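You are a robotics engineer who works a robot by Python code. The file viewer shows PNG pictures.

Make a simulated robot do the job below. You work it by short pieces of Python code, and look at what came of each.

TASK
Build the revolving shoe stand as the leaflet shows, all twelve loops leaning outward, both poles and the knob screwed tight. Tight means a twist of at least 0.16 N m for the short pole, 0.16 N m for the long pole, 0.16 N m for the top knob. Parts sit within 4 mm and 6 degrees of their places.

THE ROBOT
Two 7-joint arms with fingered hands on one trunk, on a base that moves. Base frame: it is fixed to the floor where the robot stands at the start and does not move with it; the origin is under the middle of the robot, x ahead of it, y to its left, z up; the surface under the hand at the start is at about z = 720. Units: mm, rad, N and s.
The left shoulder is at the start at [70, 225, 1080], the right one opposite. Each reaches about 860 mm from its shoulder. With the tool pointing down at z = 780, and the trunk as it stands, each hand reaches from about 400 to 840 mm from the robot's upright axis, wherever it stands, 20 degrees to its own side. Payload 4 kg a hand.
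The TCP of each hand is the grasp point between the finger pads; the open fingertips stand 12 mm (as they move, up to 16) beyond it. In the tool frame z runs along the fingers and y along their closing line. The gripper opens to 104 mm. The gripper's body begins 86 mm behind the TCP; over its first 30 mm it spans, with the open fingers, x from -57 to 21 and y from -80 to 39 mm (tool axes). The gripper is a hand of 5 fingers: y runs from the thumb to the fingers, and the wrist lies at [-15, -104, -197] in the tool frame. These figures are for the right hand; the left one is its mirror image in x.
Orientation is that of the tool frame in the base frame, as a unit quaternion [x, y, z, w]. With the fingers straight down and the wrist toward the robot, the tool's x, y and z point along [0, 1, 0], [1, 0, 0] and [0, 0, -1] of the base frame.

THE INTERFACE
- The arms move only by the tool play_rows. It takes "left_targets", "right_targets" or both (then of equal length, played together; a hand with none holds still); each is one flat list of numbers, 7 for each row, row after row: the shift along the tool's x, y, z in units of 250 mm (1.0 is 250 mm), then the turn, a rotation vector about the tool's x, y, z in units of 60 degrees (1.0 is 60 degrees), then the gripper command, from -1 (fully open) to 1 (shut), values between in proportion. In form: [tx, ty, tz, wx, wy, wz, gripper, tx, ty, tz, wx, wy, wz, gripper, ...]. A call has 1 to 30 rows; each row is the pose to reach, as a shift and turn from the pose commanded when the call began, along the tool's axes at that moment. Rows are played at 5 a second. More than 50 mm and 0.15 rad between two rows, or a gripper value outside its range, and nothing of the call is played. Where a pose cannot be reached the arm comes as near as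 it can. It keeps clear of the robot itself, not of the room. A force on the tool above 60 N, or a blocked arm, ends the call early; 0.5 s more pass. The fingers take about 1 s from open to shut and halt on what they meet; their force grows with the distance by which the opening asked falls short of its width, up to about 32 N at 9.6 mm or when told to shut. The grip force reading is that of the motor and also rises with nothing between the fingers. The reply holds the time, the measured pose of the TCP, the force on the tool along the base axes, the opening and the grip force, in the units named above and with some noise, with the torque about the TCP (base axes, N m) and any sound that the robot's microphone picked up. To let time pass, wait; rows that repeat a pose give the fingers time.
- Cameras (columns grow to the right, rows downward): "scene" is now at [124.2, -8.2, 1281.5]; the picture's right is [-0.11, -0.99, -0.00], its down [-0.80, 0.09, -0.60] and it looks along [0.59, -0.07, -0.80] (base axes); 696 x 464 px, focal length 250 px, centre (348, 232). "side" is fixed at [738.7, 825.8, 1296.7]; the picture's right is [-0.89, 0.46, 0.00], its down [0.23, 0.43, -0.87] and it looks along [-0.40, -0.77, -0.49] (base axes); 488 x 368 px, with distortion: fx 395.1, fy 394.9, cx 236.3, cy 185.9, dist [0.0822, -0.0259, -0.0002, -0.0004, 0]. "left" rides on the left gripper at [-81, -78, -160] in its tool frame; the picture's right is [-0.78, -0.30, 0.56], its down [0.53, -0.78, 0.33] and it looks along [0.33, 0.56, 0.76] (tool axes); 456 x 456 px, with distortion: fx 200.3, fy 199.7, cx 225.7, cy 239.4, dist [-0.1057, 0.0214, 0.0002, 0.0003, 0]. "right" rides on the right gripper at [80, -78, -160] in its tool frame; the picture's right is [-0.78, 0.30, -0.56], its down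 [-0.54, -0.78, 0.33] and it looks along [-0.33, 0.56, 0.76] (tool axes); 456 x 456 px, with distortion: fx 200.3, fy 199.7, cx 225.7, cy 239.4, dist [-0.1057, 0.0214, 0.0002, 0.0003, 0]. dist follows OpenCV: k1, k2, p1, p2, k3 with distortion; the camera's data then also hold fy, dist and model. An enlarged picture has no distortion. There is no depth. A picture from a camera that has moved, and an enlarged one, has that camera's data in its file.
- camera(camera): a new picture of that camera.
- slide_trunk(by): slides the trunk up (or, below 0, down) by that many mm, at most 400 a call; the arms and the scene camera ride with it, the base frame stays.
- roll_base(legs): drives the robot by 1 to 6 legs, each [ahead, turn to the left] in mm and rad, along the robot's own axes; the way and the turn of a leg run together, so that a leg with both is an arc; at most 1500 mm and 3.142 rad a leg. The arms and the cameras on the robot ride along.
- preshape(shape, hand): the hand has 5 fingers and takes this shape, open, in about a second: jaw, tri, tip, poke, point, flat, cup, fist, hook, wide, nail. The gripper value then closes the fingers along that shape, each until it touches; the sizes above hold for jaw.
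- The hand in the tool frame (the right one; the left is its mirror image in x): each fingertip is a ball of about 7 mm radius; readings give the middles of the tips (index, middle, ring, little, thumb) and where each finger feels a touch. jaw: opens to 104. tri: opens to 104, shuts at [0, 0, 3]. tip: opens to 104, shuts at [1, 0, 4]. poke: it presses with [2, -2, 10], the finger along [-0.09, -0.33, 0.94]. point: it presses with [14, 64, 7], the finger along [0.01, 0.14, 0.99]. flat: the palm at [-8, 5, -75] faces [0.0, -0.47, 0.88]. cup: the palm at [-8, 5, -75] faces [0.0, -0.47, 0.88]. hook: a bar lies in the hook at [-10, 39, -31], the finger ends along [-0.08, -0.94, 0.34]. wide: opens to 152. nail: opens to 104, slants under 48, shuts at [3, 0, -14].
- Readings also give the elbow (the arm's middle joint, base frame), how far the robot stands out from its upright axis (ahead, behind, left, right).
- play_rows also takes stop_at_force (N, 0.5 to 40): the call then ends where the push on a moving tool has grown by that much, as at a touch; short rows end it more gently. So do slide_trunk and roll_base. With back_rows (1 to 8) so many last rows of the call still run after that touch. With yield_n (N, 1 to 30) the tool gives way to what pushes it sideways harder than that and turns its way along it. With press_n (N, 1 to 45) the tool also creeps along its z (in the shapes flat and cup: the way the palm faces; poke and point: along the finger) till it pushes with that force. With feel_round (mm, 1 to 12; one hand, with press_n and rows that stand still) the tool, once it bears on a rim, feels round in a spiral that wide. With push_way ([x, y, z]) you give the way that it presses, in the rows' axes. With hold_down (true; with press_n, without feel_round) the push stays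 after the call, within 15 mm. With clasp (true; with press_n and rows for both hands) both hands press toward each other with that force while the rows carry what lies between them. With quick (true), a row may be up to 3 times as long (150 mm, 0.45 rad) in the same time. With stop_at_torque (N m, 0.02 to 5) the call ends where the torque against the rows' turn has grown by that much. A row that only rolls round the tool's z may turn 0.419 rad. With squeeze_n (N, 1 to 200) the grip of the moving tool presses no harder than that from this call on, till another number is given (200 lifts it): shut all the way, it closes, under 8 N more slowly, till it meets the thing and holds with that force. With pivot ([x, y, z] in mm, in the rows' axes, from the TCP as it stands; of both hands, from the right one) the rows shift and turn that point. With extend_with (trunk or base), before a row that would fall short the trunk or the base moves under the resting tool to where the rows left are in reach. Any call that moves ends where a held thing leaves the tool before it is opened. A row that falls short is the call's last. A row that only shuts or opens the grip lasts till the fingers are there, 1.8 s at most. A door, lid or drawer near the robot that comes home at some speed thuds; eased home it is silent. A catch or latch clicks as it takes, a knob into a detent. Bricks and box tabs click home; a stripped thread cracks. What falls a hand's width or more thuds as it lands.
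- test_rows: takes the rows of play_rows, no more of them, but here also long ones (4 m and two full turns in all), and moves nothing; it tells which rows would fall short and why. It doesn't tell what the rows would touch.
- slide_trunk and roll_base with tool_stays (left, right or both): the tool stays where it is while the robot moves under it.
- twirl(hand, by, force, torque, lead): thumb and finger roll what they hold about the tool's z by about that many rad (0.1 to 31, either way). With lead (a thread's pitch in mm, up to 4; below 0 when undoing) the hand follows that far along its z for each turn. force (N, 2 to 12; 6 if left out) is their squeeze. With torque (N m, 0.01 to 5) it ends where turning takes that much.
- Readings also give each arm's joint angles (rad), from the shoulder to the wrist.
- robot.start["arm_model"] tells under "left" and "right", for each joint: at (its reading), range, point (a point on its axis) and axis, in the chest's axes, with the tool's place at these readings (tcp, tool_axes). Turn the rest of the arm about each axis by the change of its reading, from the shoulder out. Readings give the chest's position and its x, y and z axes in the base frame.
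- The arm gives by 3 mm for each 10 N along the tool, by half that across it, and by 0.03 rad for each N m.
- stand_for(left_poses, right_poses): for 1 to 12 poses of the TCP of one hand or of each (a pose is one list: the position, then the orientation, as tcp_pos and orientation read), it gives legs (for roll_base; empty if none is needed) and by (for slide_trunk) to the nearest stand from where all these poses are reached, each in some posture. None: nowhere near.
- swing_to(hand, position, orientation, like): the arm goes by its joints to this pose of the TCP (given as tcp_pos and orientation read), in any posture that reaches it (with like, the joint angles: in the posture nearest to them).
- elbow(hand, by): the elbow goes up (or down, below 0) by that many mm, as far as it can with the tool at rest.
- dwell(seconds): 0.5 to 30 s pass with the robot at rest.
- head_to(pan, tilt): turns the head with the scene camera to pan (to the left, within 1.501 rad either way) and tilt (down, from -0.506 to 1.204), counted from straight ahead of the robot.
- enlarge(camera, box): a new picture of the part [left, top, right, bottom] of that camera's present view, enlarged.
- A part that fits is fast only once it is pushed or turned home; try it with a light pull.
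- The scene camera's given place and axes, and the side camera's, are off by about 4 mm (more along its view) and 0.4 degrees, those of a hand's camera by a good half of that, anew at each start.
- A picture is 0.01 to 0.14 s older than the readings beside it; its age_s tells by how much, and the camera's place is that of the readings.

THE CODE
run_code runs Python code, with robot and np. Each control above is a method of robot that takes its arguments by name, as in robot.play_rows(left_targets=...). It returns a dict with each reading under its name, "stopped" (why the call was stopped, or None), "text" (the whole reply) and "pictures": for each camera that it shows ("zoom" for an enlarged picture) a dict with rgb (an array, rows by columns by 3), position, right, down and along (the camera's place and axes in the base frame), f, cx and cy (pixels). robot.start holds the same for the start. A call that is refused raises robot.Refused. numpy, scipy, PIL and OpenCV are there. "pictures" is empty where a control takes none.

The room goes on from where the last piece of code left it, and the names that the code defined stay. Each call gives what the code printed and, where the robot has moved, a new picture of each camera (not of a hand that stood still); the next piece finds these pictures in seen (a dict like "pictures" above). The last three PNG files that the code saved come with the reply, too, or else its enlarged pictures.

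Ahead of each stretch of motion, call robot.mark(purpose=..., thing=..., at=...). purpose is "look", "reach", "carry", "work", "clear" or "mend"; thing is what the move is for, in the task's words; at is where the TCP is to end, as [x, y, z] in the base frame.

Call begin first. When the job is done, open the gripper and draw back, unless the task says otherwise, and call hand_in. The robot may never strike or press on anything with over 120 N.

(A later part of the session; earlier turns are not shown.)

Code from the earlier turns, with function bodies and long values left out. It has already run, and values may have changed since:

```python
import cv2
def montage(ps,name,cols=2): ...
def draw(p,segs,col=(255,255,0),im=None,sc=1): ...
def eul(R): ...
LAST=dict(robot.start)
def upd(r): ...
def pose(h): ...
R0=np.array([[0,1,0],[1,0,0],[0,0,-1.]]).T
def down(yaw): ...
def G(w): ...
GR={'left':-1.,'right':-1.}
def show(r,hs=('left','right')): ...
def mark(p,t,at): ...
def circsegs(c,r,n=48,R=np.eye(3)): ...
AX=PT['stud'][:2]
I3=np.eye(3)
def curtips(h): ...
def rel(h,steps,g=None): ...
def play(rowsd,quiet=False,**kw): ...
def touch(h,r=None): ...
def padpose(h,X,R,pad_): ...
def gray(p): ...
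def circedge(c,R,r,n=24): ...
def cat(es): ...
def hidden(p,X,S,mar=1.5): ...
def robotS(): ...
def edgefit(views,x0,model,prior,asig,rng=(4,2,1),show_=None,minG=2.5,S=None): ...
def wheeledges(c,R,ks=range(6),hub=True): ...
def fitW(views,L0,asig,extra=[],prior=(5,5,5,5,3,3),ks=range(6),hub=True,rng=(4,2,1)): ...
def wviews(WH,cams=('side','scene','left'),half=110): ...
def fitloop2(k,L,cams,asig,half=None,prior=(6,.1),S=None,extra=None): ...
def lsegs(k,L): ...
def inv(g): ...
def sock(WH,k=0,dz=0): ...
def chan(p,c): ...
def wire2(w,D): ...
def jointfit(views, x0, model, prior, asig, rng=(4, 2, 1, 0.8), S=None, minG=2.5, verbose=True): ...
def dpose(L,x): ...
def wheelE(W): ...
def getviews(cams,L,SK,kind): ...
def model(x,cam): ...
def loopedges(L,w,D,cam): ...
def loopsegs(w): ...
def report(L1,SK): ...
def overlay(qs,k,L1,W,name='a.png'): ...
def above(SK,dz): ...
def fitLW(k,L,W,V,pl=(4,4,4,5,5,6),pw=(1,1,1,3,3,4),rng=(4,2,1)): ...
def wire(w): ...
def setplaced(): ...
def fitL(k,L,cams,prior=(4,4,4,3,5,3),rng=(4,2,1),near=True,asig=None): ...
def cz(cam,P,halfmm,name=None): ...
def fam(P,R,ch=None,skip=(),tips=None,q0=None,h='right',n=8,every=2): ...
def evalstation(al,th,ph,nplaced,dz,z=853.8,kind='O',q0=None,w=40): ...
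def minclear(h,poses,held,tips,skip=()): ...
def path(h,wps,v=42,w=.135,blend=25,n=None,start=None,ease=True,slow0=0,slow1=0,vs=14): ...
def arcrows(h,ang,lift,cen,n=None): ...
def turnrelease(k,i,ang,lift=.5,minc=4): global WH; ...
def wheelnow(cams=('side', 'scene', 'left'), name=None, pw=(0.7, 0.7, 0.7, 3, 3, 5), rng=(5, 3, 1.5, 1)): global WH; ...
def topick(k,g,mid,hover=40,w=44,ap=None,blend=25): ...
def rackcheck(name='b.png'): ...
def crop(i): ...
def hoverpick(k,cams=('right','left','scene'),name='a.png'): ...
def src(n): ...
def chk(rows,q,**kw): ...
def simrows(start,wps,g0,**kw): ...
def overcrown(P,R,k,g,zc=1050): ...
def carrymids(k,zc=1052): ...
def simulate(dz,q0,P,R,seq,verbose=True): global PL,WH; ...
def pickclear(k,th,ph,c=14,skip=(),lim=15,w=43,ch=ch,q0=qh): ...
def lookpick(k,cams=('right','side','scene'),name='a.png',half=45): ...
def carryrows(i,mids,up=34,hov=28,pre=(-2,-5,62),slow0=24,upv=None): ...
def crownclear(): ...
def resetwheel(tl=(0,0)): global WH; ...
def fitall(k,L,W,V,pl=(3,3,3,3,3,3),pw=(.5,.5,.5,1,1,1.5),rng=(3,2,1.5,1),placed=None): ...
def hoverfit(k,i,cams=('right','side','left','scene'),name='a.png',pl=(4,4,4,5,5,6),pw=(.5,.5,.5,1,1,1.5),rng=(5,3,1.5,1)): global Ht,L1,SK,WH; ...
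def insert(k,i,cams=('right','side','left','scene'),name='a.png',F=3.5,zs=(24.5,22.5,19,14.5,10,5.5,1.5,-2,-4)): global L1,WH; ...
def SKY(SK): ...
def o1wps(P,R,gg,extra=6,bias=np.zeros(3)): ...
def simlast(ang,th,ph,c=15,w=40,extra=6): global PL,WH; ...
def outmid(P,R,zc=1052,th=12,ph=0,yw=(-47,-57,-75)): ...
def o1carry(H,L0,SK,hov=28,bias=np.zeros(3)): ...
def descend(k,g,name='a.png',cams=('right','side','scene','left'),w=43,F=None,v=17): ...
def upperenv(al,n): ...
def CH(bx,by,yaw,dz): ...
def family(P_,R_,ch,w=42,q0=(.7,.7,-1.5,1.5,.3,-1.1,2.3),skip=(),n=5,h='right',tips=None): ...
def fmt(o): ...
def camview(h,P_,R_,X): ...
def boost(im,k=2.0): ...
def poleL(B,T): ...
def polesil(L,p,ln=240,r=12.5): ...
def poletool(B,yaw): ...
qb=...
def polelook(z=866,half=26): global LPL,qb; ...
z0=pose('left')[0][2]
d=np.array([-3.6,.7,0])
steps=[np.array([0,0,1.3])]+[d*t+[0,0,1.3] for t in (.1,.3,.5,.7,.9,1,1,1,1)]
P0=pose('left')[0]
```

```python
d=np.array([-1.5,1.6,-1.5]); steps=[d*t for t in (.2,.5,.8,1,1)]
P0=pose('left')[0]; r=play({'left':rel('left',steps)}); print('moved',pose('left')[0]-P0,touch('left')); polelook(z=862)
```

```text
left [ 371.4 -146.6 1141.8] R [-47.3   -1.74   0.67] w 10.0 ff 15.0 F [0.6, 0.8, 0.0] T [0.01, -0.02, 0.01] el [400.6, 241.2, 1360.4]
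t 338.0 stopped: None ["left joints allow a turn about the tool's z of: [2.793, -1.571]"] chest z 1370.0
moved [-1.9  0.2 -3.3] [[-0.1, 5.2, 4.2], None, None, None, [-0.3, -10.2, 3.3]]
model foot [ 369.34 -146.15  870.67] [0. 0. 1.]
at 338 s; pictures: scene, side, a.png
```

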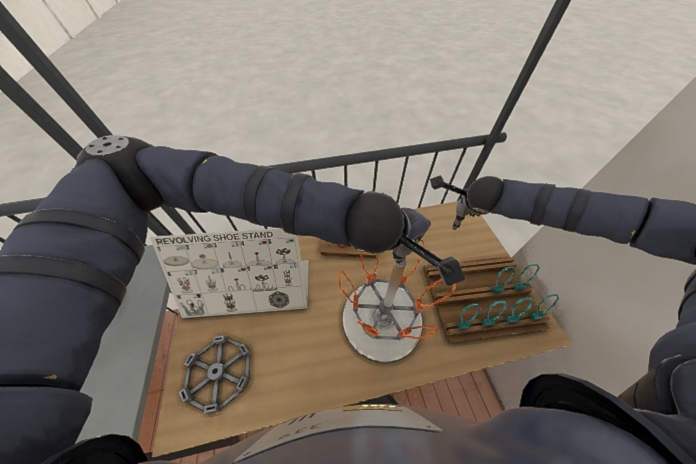

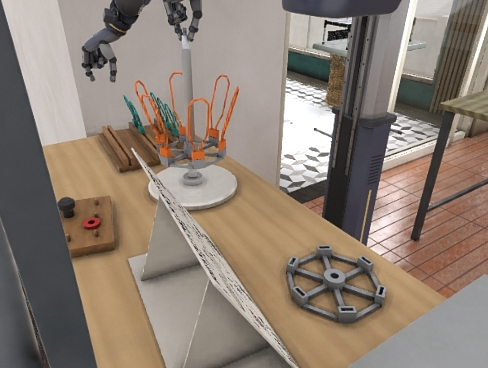

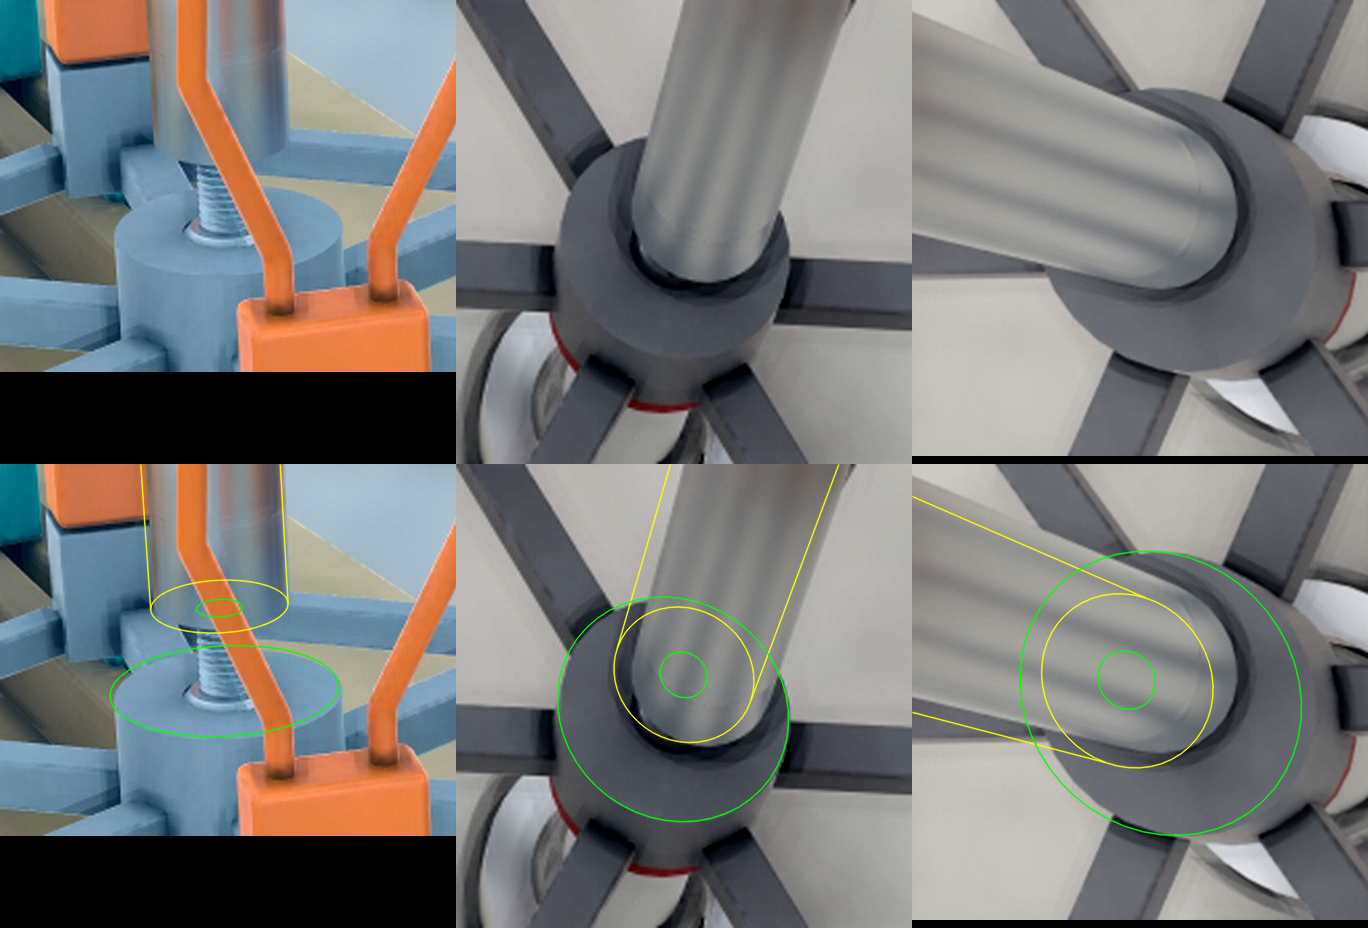

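```python
r=upd(robot.dwell(seconds=1.6)); show(r,['left']); polelook(z=862)
```

```text
left [ 371.1 -146.6 1141.8] R [-47.3   -1.74   0.67] w 10.0 ff 15.3 F [-0.1, 0.0, -0.8] T [-0.02, -0.06, -0.01] el [400.6, 241.2, 1360.4]
t 339.6 stopped: None [] chest z 1370.0
model foot [ 369.04 -146.15  870.67] [0. 0. 1.]
at 340 s; pictures: scene, side, a.png
```

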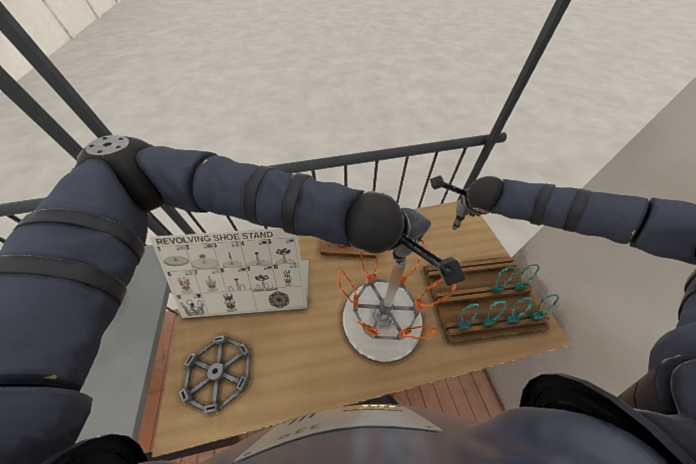

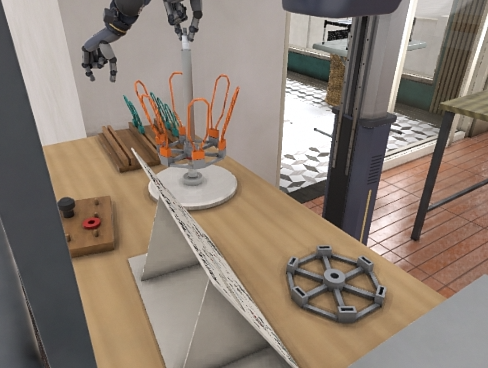

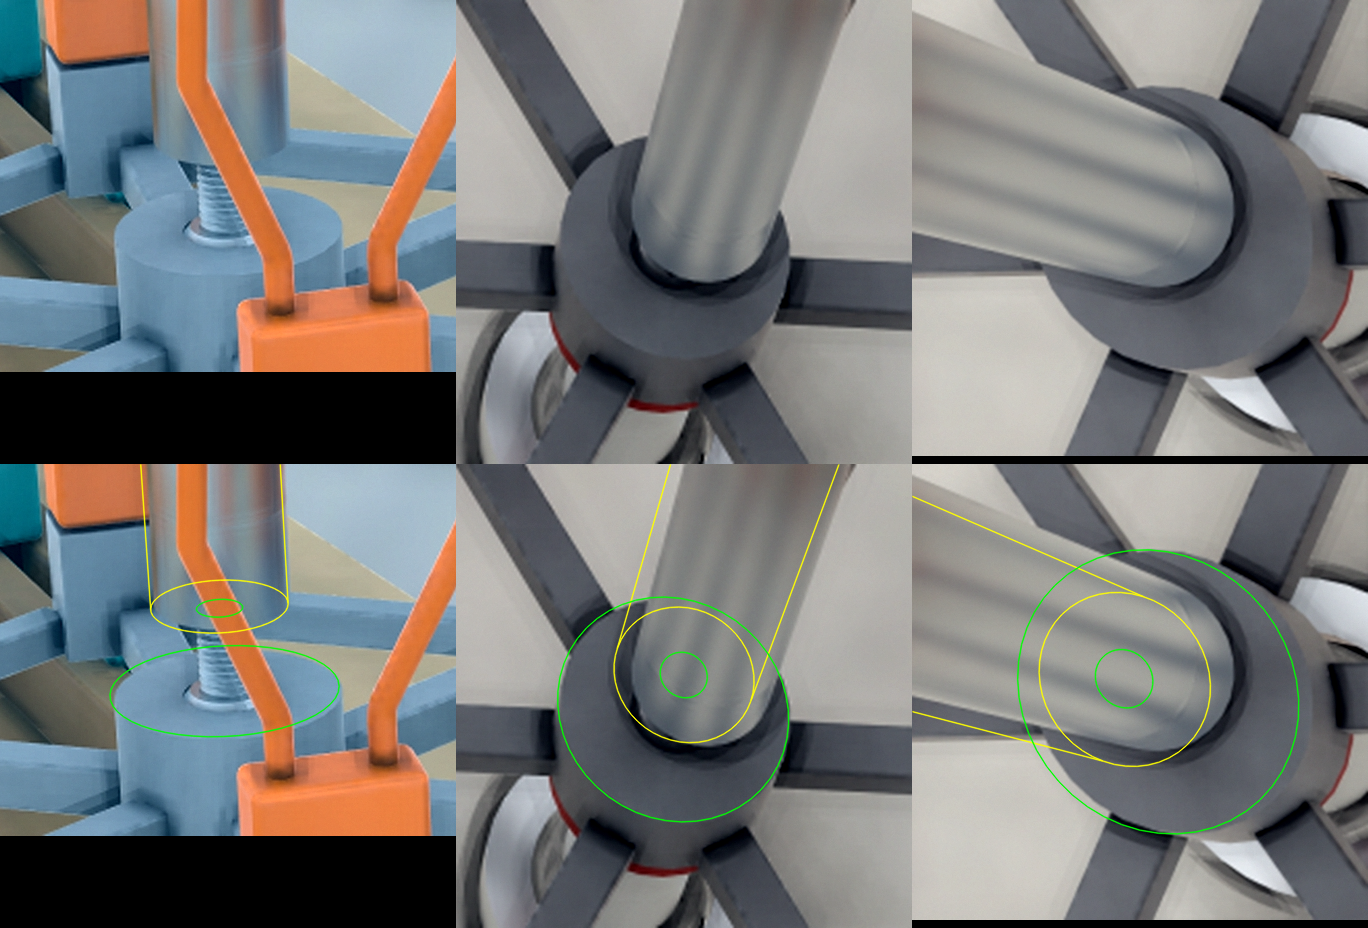

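```python
def toplook(zt,name='b.png'):
    qt=[cz(c,np.r_[AX,zt],30) for c in ('side','scene')]; ideal=(np.r_[AX,zt-240],I3)
    montage([crop(draw(q,polesil(ideal,q)+circsegs(np.r_[AX,zt+34],7.8),im=boost(q['rgb'],1.3))) for q in qt],name,2); 
    for q in qt: print(q['right'],q['down'],'mm/px',(np.r_[AX,zt]-q['position'])@q['along']/q['f'])
toplook(1110)
for q in qb: print(q['right'],q['down'],'mm/px',(np.r_[AX,870]-q['position'])@q['along']/q['f'])
P,R=pose('left'); print(P+R@np.array([-.2,-1.8,3.3])-np.r_[AX,0],curtips('left')[[0,4]])
```

```text
[-0.89  0.46 -0.  ] [ 0.23  0.43 -0.87] mm/px 0.1580574987144848
[-0.11 -0.99 -0.01] [-0.8   0.09 -0.59] mm/px 0.1310552973288861
[-0.89  0.46 -0.  ] [ 0.23  0.43 -0.87] mm/px 0.1828708223770643
[-0.11 -0.99 -0.01] [-0.8   0.09 -0.59] mm/px 0.1794478839530948
[-0.75 -0.31 -0.58] [-0.12  0.93 -0.35] mm/px 0.1511779635428795
[  -6.78   -1.4  1138.44] [[ -1.5   8.5   3.9]
 [  0.4 -14.7   1.9]]
at 340 s; pictures: b.png
```

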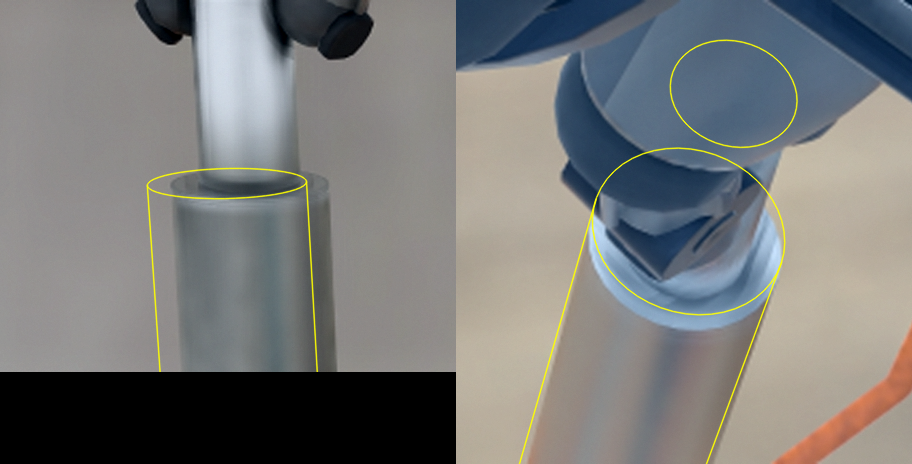

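```python
d=np.array([.4,2.7,0]); steps=[np.array([0,0,1.]),np.array([0,0,2.2])]+[d*t+[0,0,2.2] for t in (.15,.4,.65,.9,1)]
P0=pose('left')[0]; r=play({'left':rel('left',steps)},quiet=True); r=upd(robot.dwell(seconds=1.8)); show(r,['left']); print('moved',pose('left')[0]-P0); polelook(z=862)
```

```text
left [ 370.6 -142.2 1143.6] R [-47.3   -1.74   0.67] w 10.0 ff 15.2 F [-1.5, -0.3, -1.9] T [0.03, 0.02, 0.0] el [398.4, 240.8, 1358.6]
t 343.3 stopped: None [] chest z 1370.0
moved [-0.5  4.4  1.8]
model foot [ 368.54 -141.75  872.47] [0. 0. 1.]
at 343 s; pictures: scene, left, side, a.png
```

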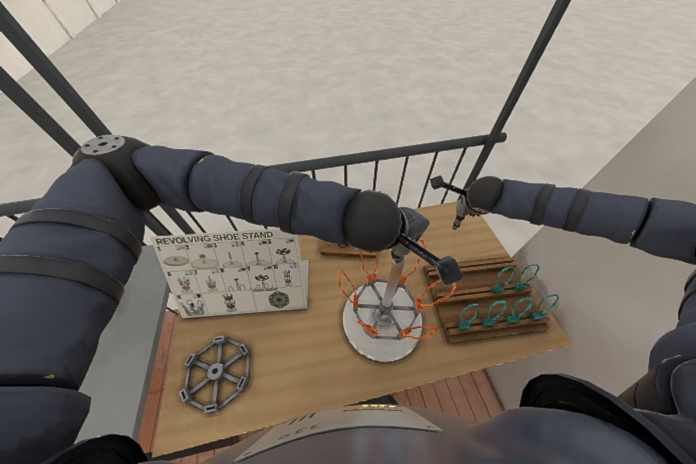

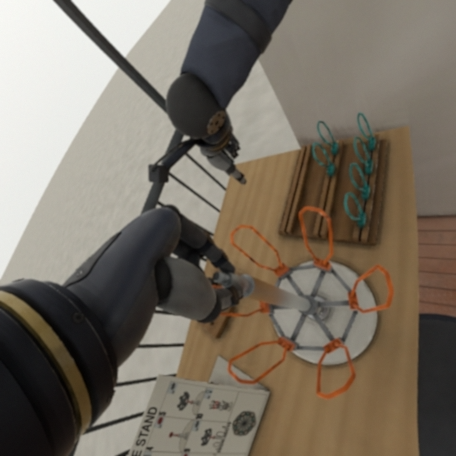

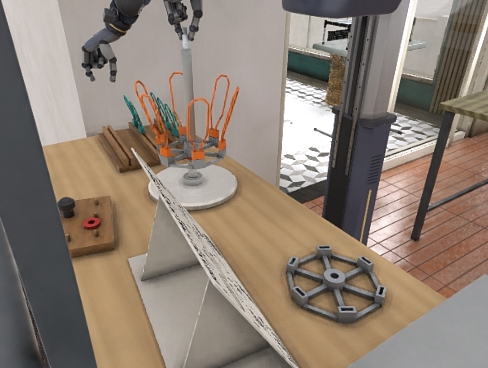

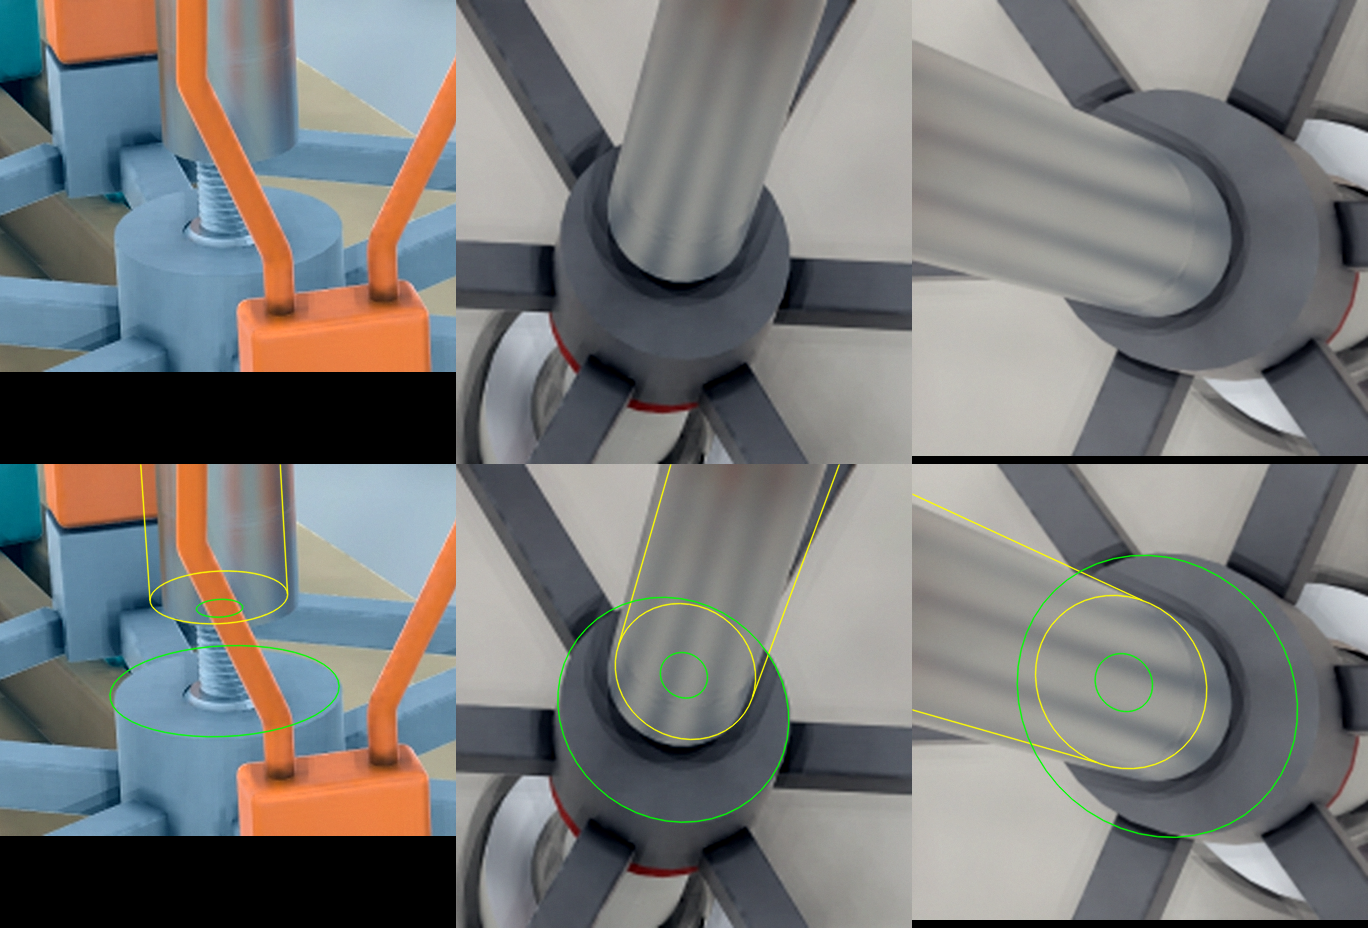

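```python
mark('carry','long pole',pose('left')[0]+[1,-1,-12])
d=np.array([1.0,-1.05,0]); steps=[d*.5,d,d,d,d,d]+[d+[0,0,-z] for z in (.8,1.6,2.6,4,6,8,10,12,14)]
z0=pose('left')[0][2]; r=play({'left':rel('left',steps)},stop_at_force=2.5); print('down by',z0-pose('left')[0][2],touch('left')); polelook(z=862)
```

```text
left [ 373.3 -142.5 1141.9] R [-47.3   -1.63   0.72] w 10.0 ff 15.1 F [1.0, -0.3, -2.2] T [-0.02, 0.02, -0.03] el [400.0, 242.6, 1356.6]
t 345.9 stopped: stopped in row 10 (left hand): the force on the tool changed by as much as was asked; the commanded pose now lies on the row's line, as far along as the tool got ["left joints allow a turn about the tool's z of: [2.967, -1.571]", "stopped in row 10 (left hand): the force on the tool changed by as much as was asked; the commanded pose now lies on the row's line, as far along as the tool got"] chest z 1369.9
down by 1.699999999999818 [[-0.4, 5.6, 4.2], None, None, None, [0.2, -10.9, 2.1]]
model foot [ 371.04 -141.55  870.78] [0. 0. 1.]
at 346 s; pictures: scene, side, a.png
```

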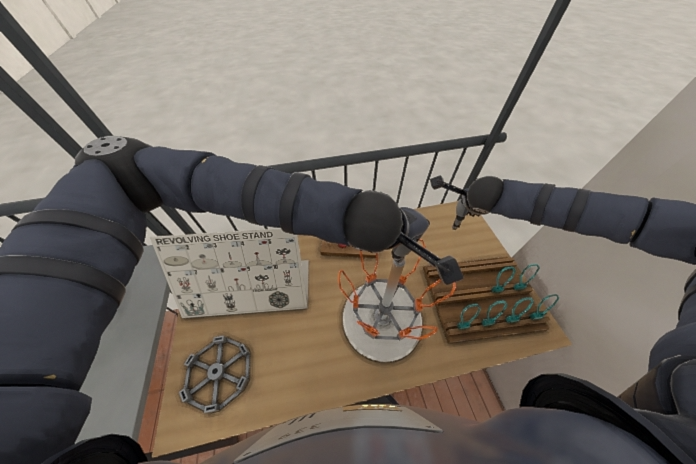

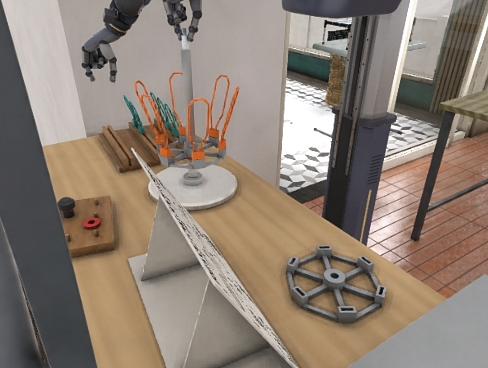

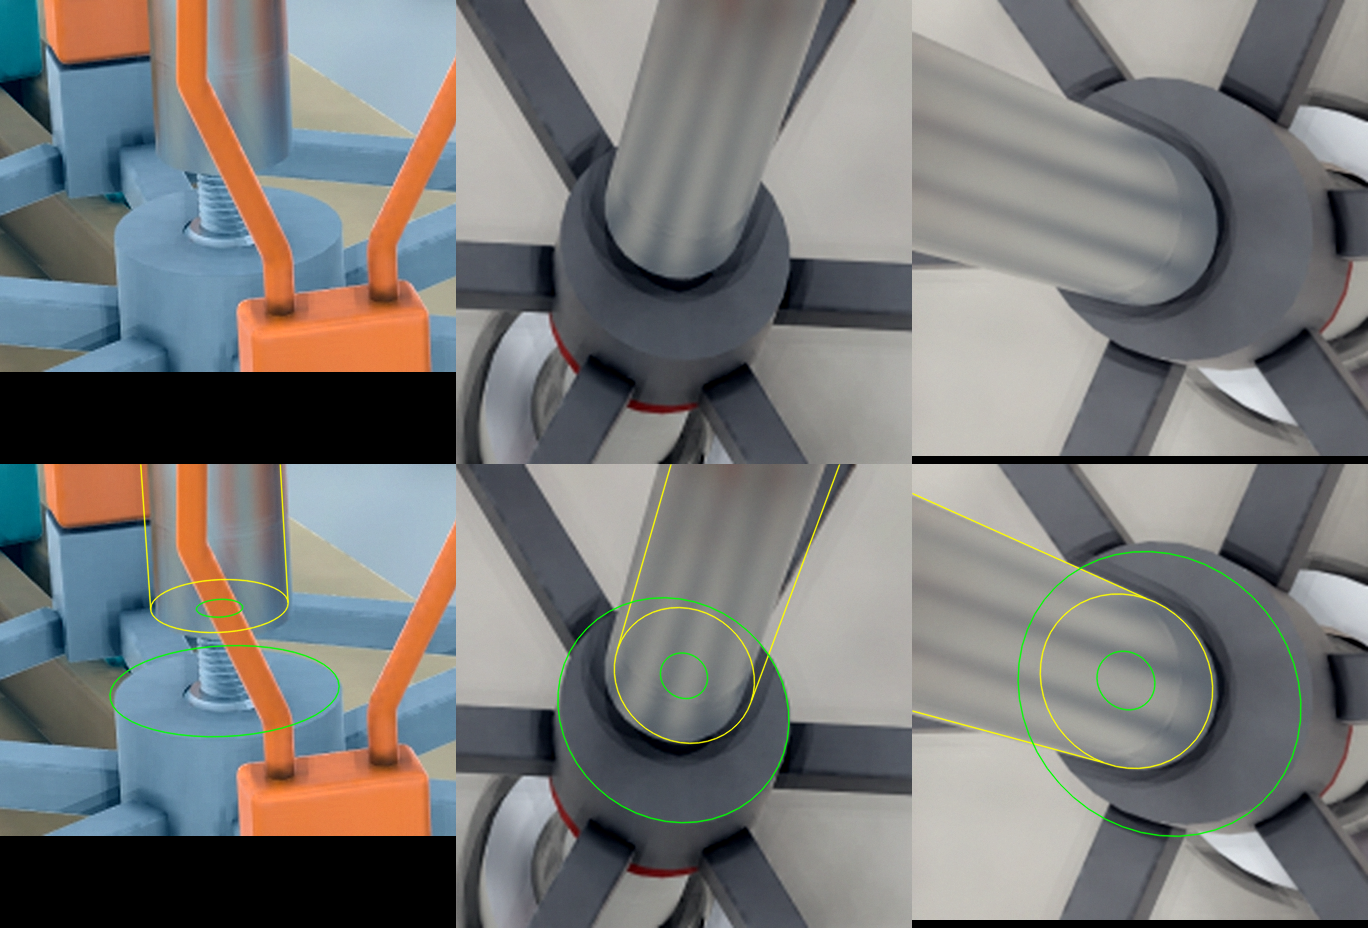

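```python
r=upd(robot.dwell(seconds=1.0)); show(r,['left'])
def polelook2():
    qs=[cz('side',np.r_[AX,868],14),cz('scene',np.r_[AX,866],22),cz('left',np.r_[AX,866],22)]
    hubs=circsegs(np.r_[AX,854],21)+circsegs(np.r_[AX,870.3],4.2); ideal=(np.r_[AX,870.3],I3)
    montage([crop(draw(q,hubs,(0,255,0),draw(q,polesil(ideal,q),im=boost(q['rgb'],1.6)))) for q in qs],'a.png',3); return qs
qs=polelook2()
```

```text
left [ 373.3 -142.4 1141.9] R [-47.3   -1.63   0.72] w 10.0 ff 15.1 F [0.3, -0.1, -1.5] T [0.0, 0.01, -0.03] el [400.0, 242.6, 1356.6]
t 346.9 stopped: None [] chest z 1369.9
at 347 s; pictures: scene, side, a.png
```

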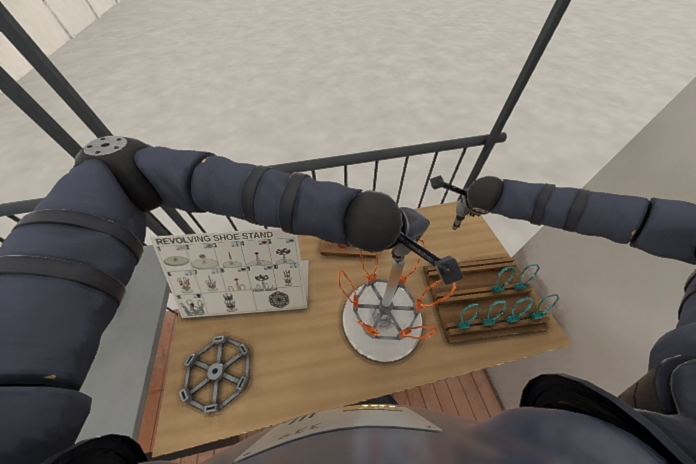

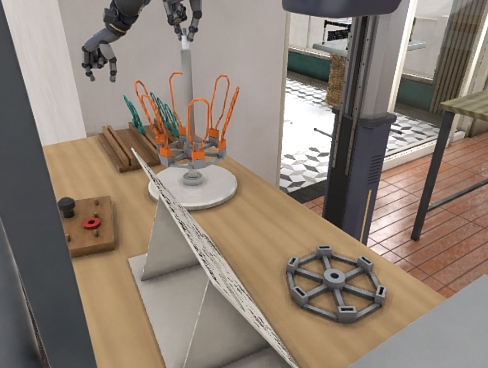

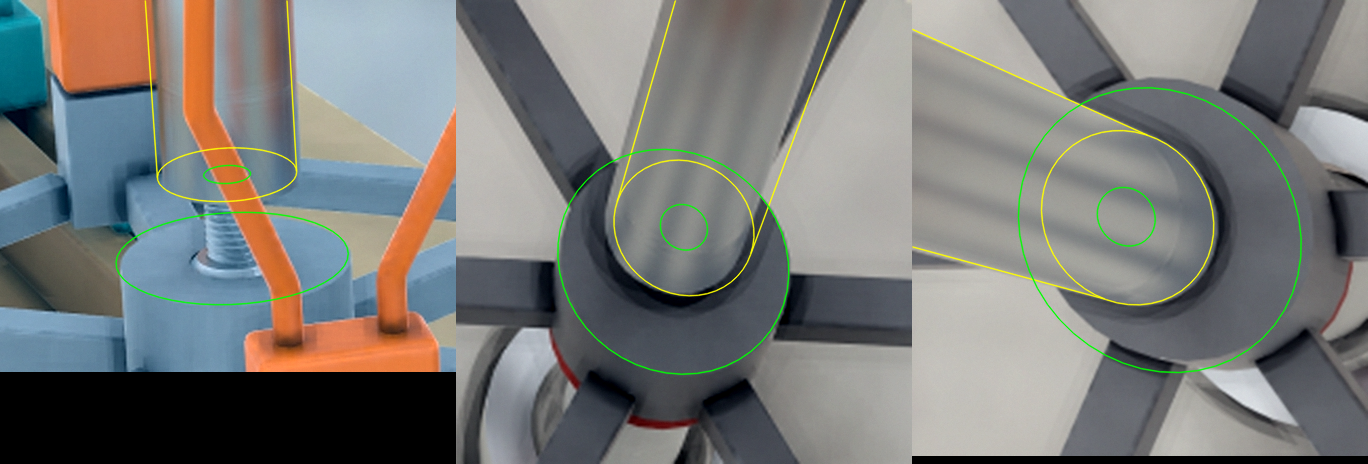

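```python
d=np.array([-.35,-1.55,0]); up=np.array([0,0,1.0]); steps=[up*.7,up+d*.25,up+d*.5,up+d*.75,up+d]
P0=pose('left')[0]; r=play({'left':rel('left',steps)},quiet=True); r=upd(robot.dwell(seconds=1.6)); show(r,['left']); print('moved',pose('left')[0]-P0); qs=polelook2()
```

```text
left [ 373.  -144.  1143.2] R [-47.3   -1.74   0.67] w 9.2 ff 15.0 F [-0.4, 0.4, -1.5] T [-0.02, -0.01, 0.03] el [395.8, 240.4, 1360.4]
t 350.0 stopped: None [] chest z 1369.9
moved [-0.3 -1.6  1.3]
at 350 s; pictures: scene, side, a.png
```

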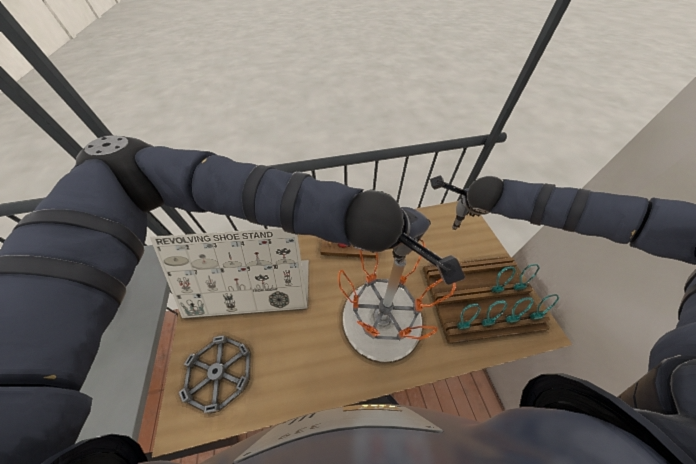

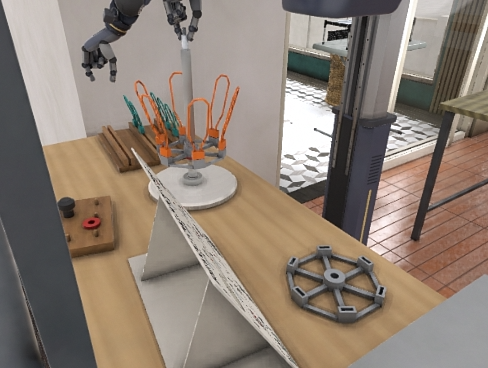

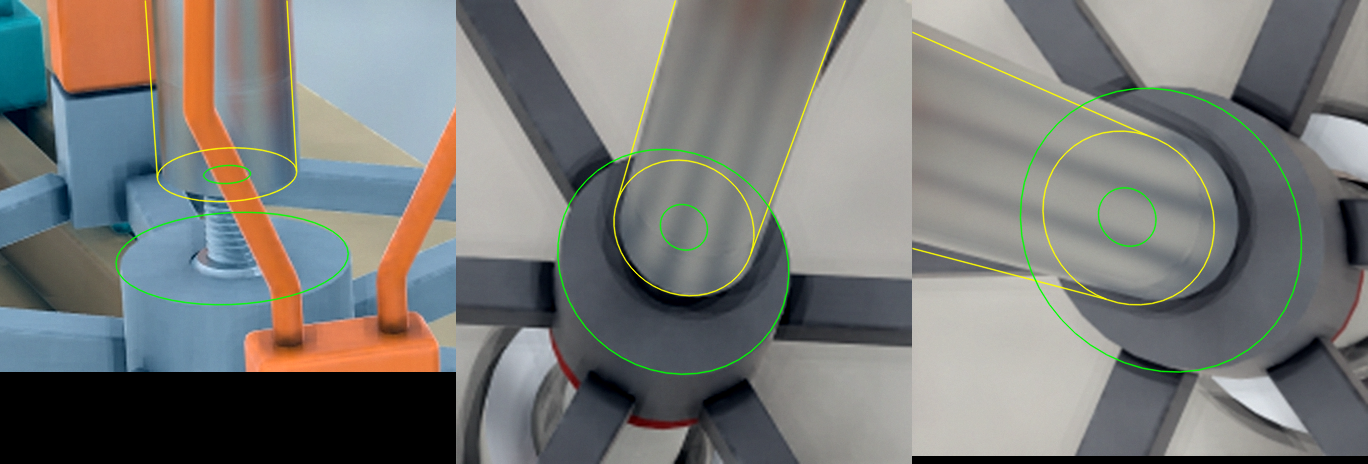

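```python
steps=[np.array([.15,.2,-z]) for z in (.8,1.6,2.6,4,6,8,10,12,14)]
z0=pose('left')[0][2]; r=play({'left':rel('left',steps)},stop_at_force=3.5); print('down by',z0-pose('left')[0][2],touch('left')); qs=polelook2()
```

```text
left [ 372.  -144.2 1133.4] R [-47.3   -1.74   0.67] w 8.7 ff 15.1 F [1.0, -2.1, -2.0] T [-0.03, 0.02, 0.02] el [400.3, 241.6, 1352.1]
t 352.2 stopped: stopped in row 9 (left hand): the force on the tool changed by as much as was asked; the commanded pose now lies on the row's line, as far along as the tool got ["left joints allow a turn about the tool's z of: [2.793, -1.571]", "stopped in row 9 (left hand): the force on the tool changed by as much as was asked; the commanded pose now lies on the row's line, as far along as the tool got"] chest z 1369.9
down by 9.799999999999955 [[0.1, 6.5, 3.8], None, None, None, [-0.1, -8.9, 3.0]]
at 352 s; pictures: scene, left, side, a.png
```

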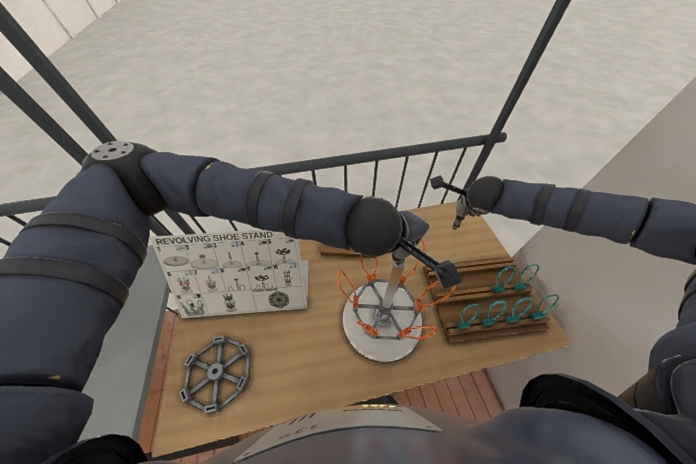

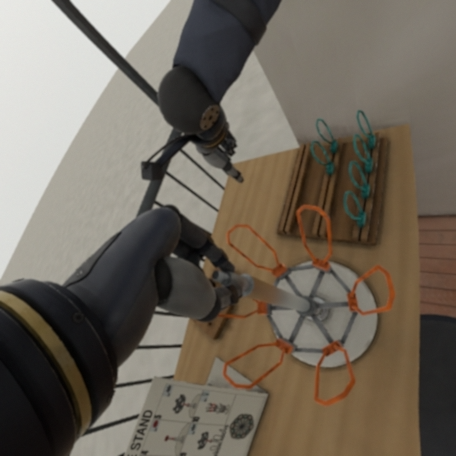

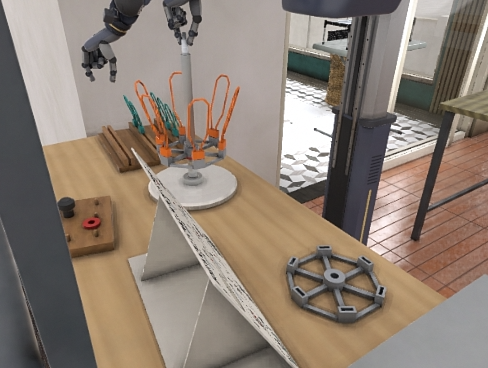

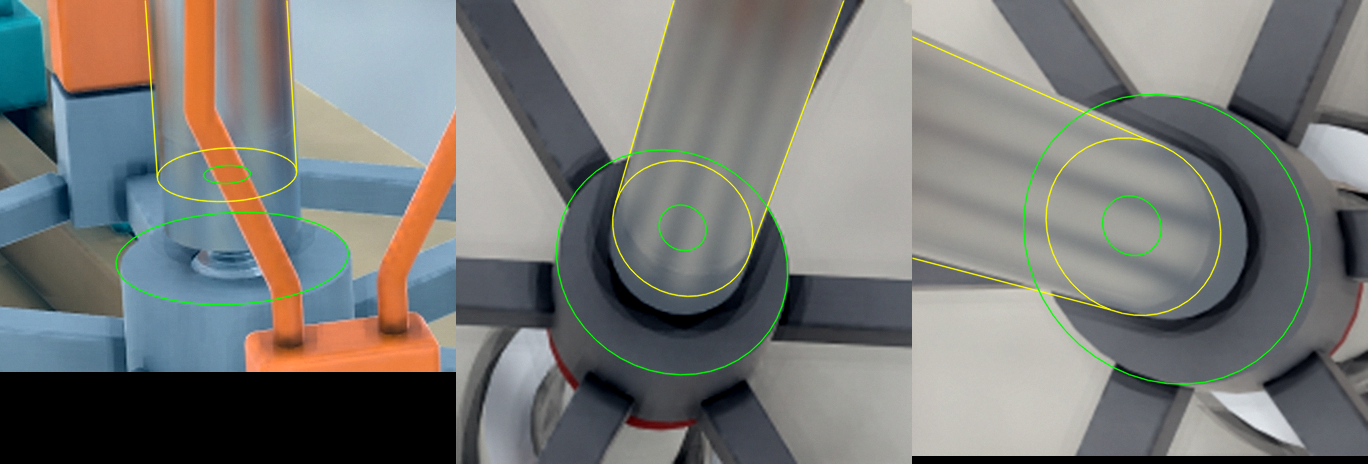

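```python
toplook(1100.5)
```

```text
[-0.89  0.46 -0.  ] [ 0.23  0.43 -0.87] mm/px 0.16339659484406086
[-0.11 -0.99 -0.01] [-0.8   0.09 -0.59] mm/px 0.13290330131834988
at 352 s; pictures: b.png
```

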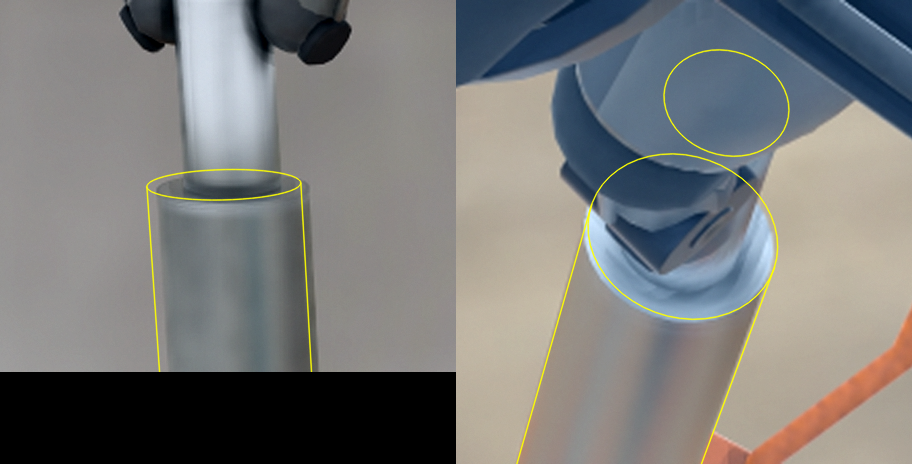

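```python
P,R=pose('left'); pin=np.array([0,-1.2,3.3]); yw=eul(R@R0.T)[0]
tg=padpose('left',P+R@pin+[.9,-.9,-.5],down(yw),pin)
mark('work','long pole',tg[0]-[0,0,6.5]); r=play({'left':path('left',[tg],n=2)}); print(touch('left'))
def twirl(h,**kw):
    r=upd(robot.twirl(hand=h,**kw)); show(r,[h]); GR[h]=G(LAST[h+'_width']); print(touch(h),curtips(h)[[0,4]]); return r
r=twirl('left',by=12,force=6,torque=.08,lead=1.75)
def screwlook(zt):
    qs=[cz('side',np.r_[AX,860],14),cz('side',np.r_[AX,zt+22],30),cz('left',np.r_[AX,zt+25],30)]
    ideal=(np.r_[AX,854.3],I3)
    montage([crop(draw(q,polesil(ideal,q)[2:],im=boost(q['rgb'],1.4))) for q in qs],'a.png',3); return qs
qs=screwlook(1097)
```

```text
left [ 374.5 -145.3 1133. ] R [-47.44  -0.23   0.28] w 8.7 ff 15.0 F [0.0, -0.1, -1.7] T [-0.03, -0.06, 0.04] el [400.0, 236.6, 1353.1]
t 352.9 stopped: None ["left joints allow a turn about the tool's z of: [2.793, -1.571]"] chest z 1369.9
[[0.2, 5.4, 4.1], None, None, None, [-0.2, -9.3, 3.3]]
left [ 373.9 -146.6 1129.5] R [-46.82  -0.15   0.06] w 15.4 ff 0.2 F [1.2, 0.1, 0.4] T [0.02, 0.0, -0.01] el [401.0, 239.2, 1349.9]
t 394.7 stopped: None ['fingers rolled: 11.956', 'strokes: 21'] chest z 1370.0
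None [[ -1.   14.6   4.5]
 [  0.3 -19.8   3.6]]
at 395 s; pictures: scene, left, side, a.png
```

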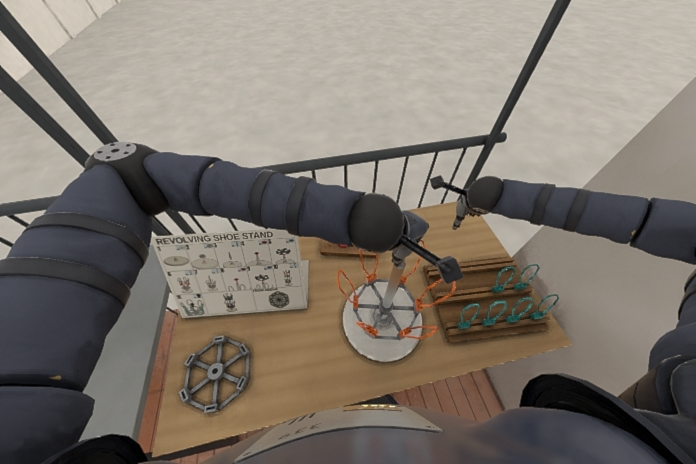

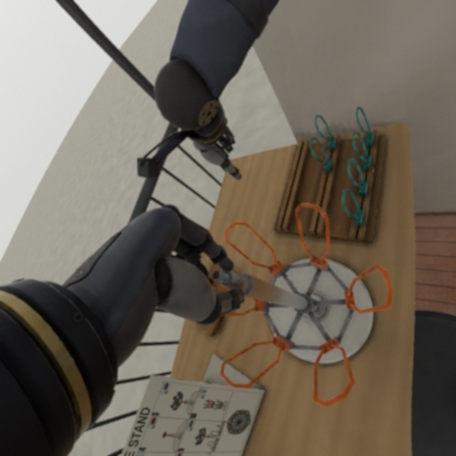

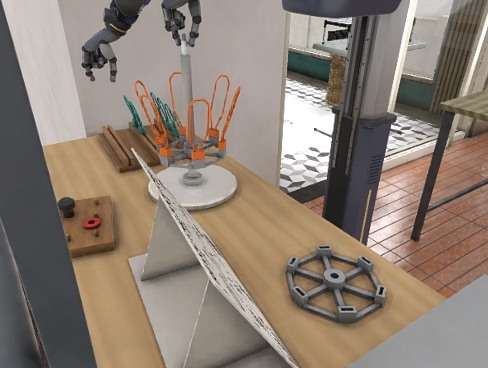

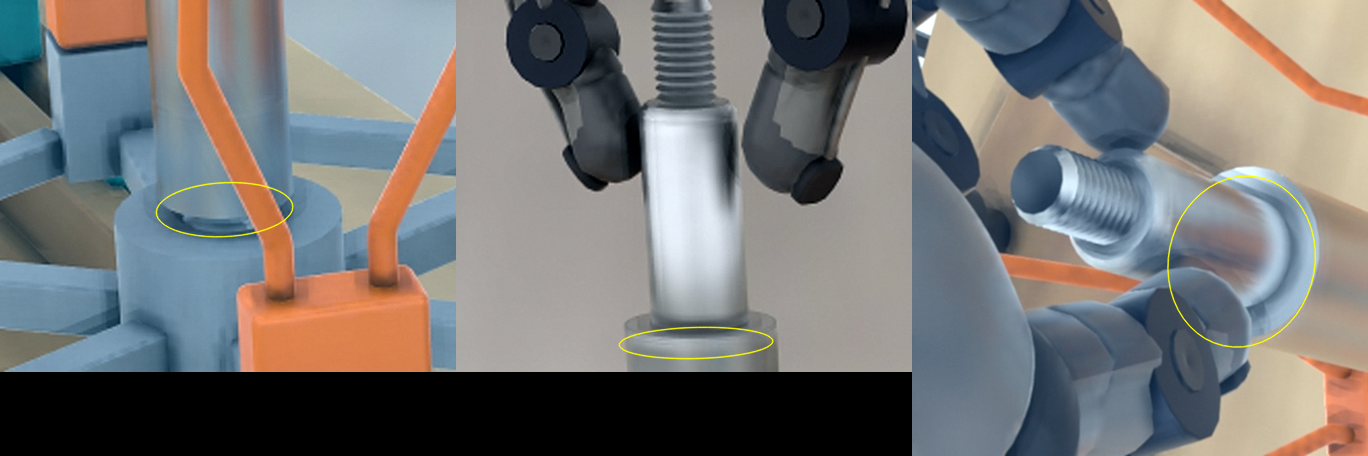

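```python
r=twirl('left',by=12.5,force=6,torque=.08,lead=1.75); qs=screwlook(1094.3)
```

```text
left [ 373.8 -145.7 1126.3] R [-46.82  -0.15   0.06] w 17.6 ff 0.2 F [0.0, -0.2, 0.7] T [-0.01, 0.01, 0.0] el [399.6, 239.1, 1345.4]
t 440.5 stopped: None ['fingers rolled: 12.444', 'strokes: 22'] chest z 1370.0
None [[ -0.7  15.9   4.7]
 [  0.3 -19.8   3.6]]
at 441 s; pictures: scene, left, side, a.png
```

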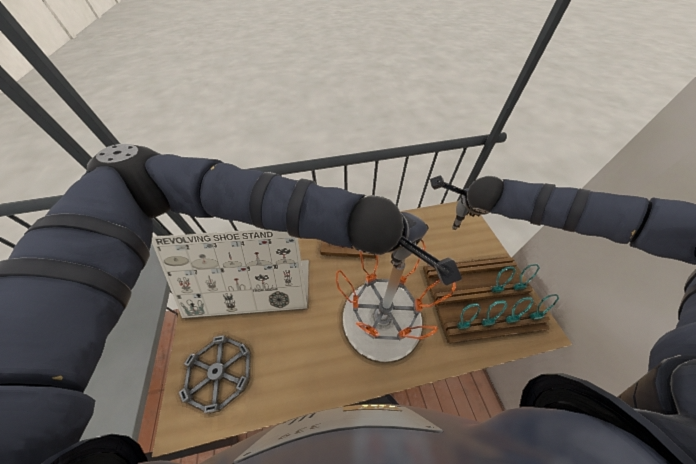

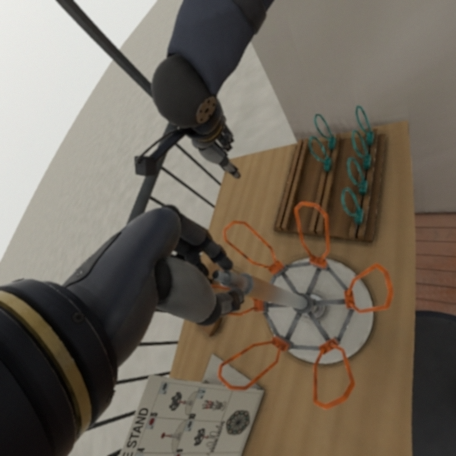

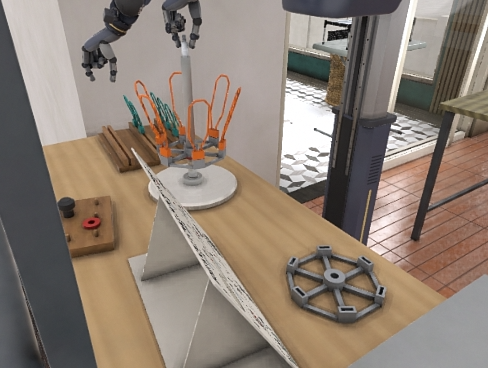

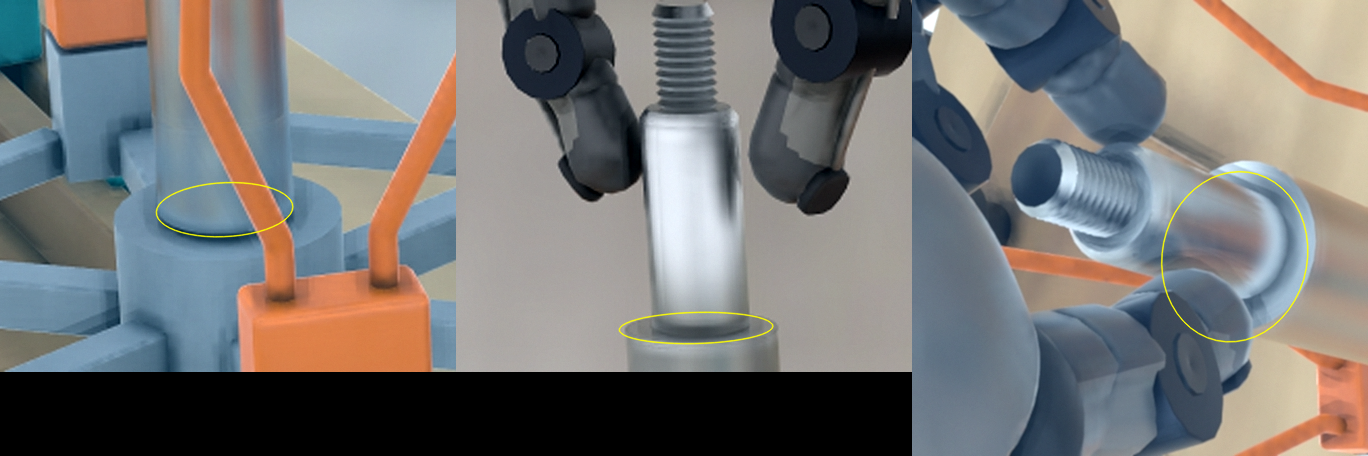

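```python
q0s=qs
r=twirl('left',by=3.5,force=6,torque=.06,lead=1.75); qs=screwlook(1094.3)
def shiftpx(a,b,box):
    x0,y0,x1,y1=box; A=gray(a)[y0:y1,x0:x1].astype('float32'); B=gray(b)[y0:y1,x0:x1].astype('float32')
    return cv2.phaseCorrelate(A,B,cv2.createHanningWindow(A.shape[::-1],cv2.CV_32F))
print(shiftpx(q0s[1],qs[1],(170,280,340,370)))
```

```text
left [ 374.1 -145.7 1126.8] R [-46.82  -0.15   0.06] w 18.7 ff 0.0 F [-0.7, -0.4, 1.4] T [-0.01, -0.01, -0.03] el [399.6, 239.1, 1345.4]
t 461.3 stopped: None ['fingers rolled: 3.473', 'strokes: 9'] chest z 1370.0
None [[ -0.2  16.1   3.2]
 [ -1.3 -19.1   3.1]]
((-0.016437421437814237, 0.7741295218938049), 0.9659378941853841)
at 461 s; pictures: scene, side, a.png
```

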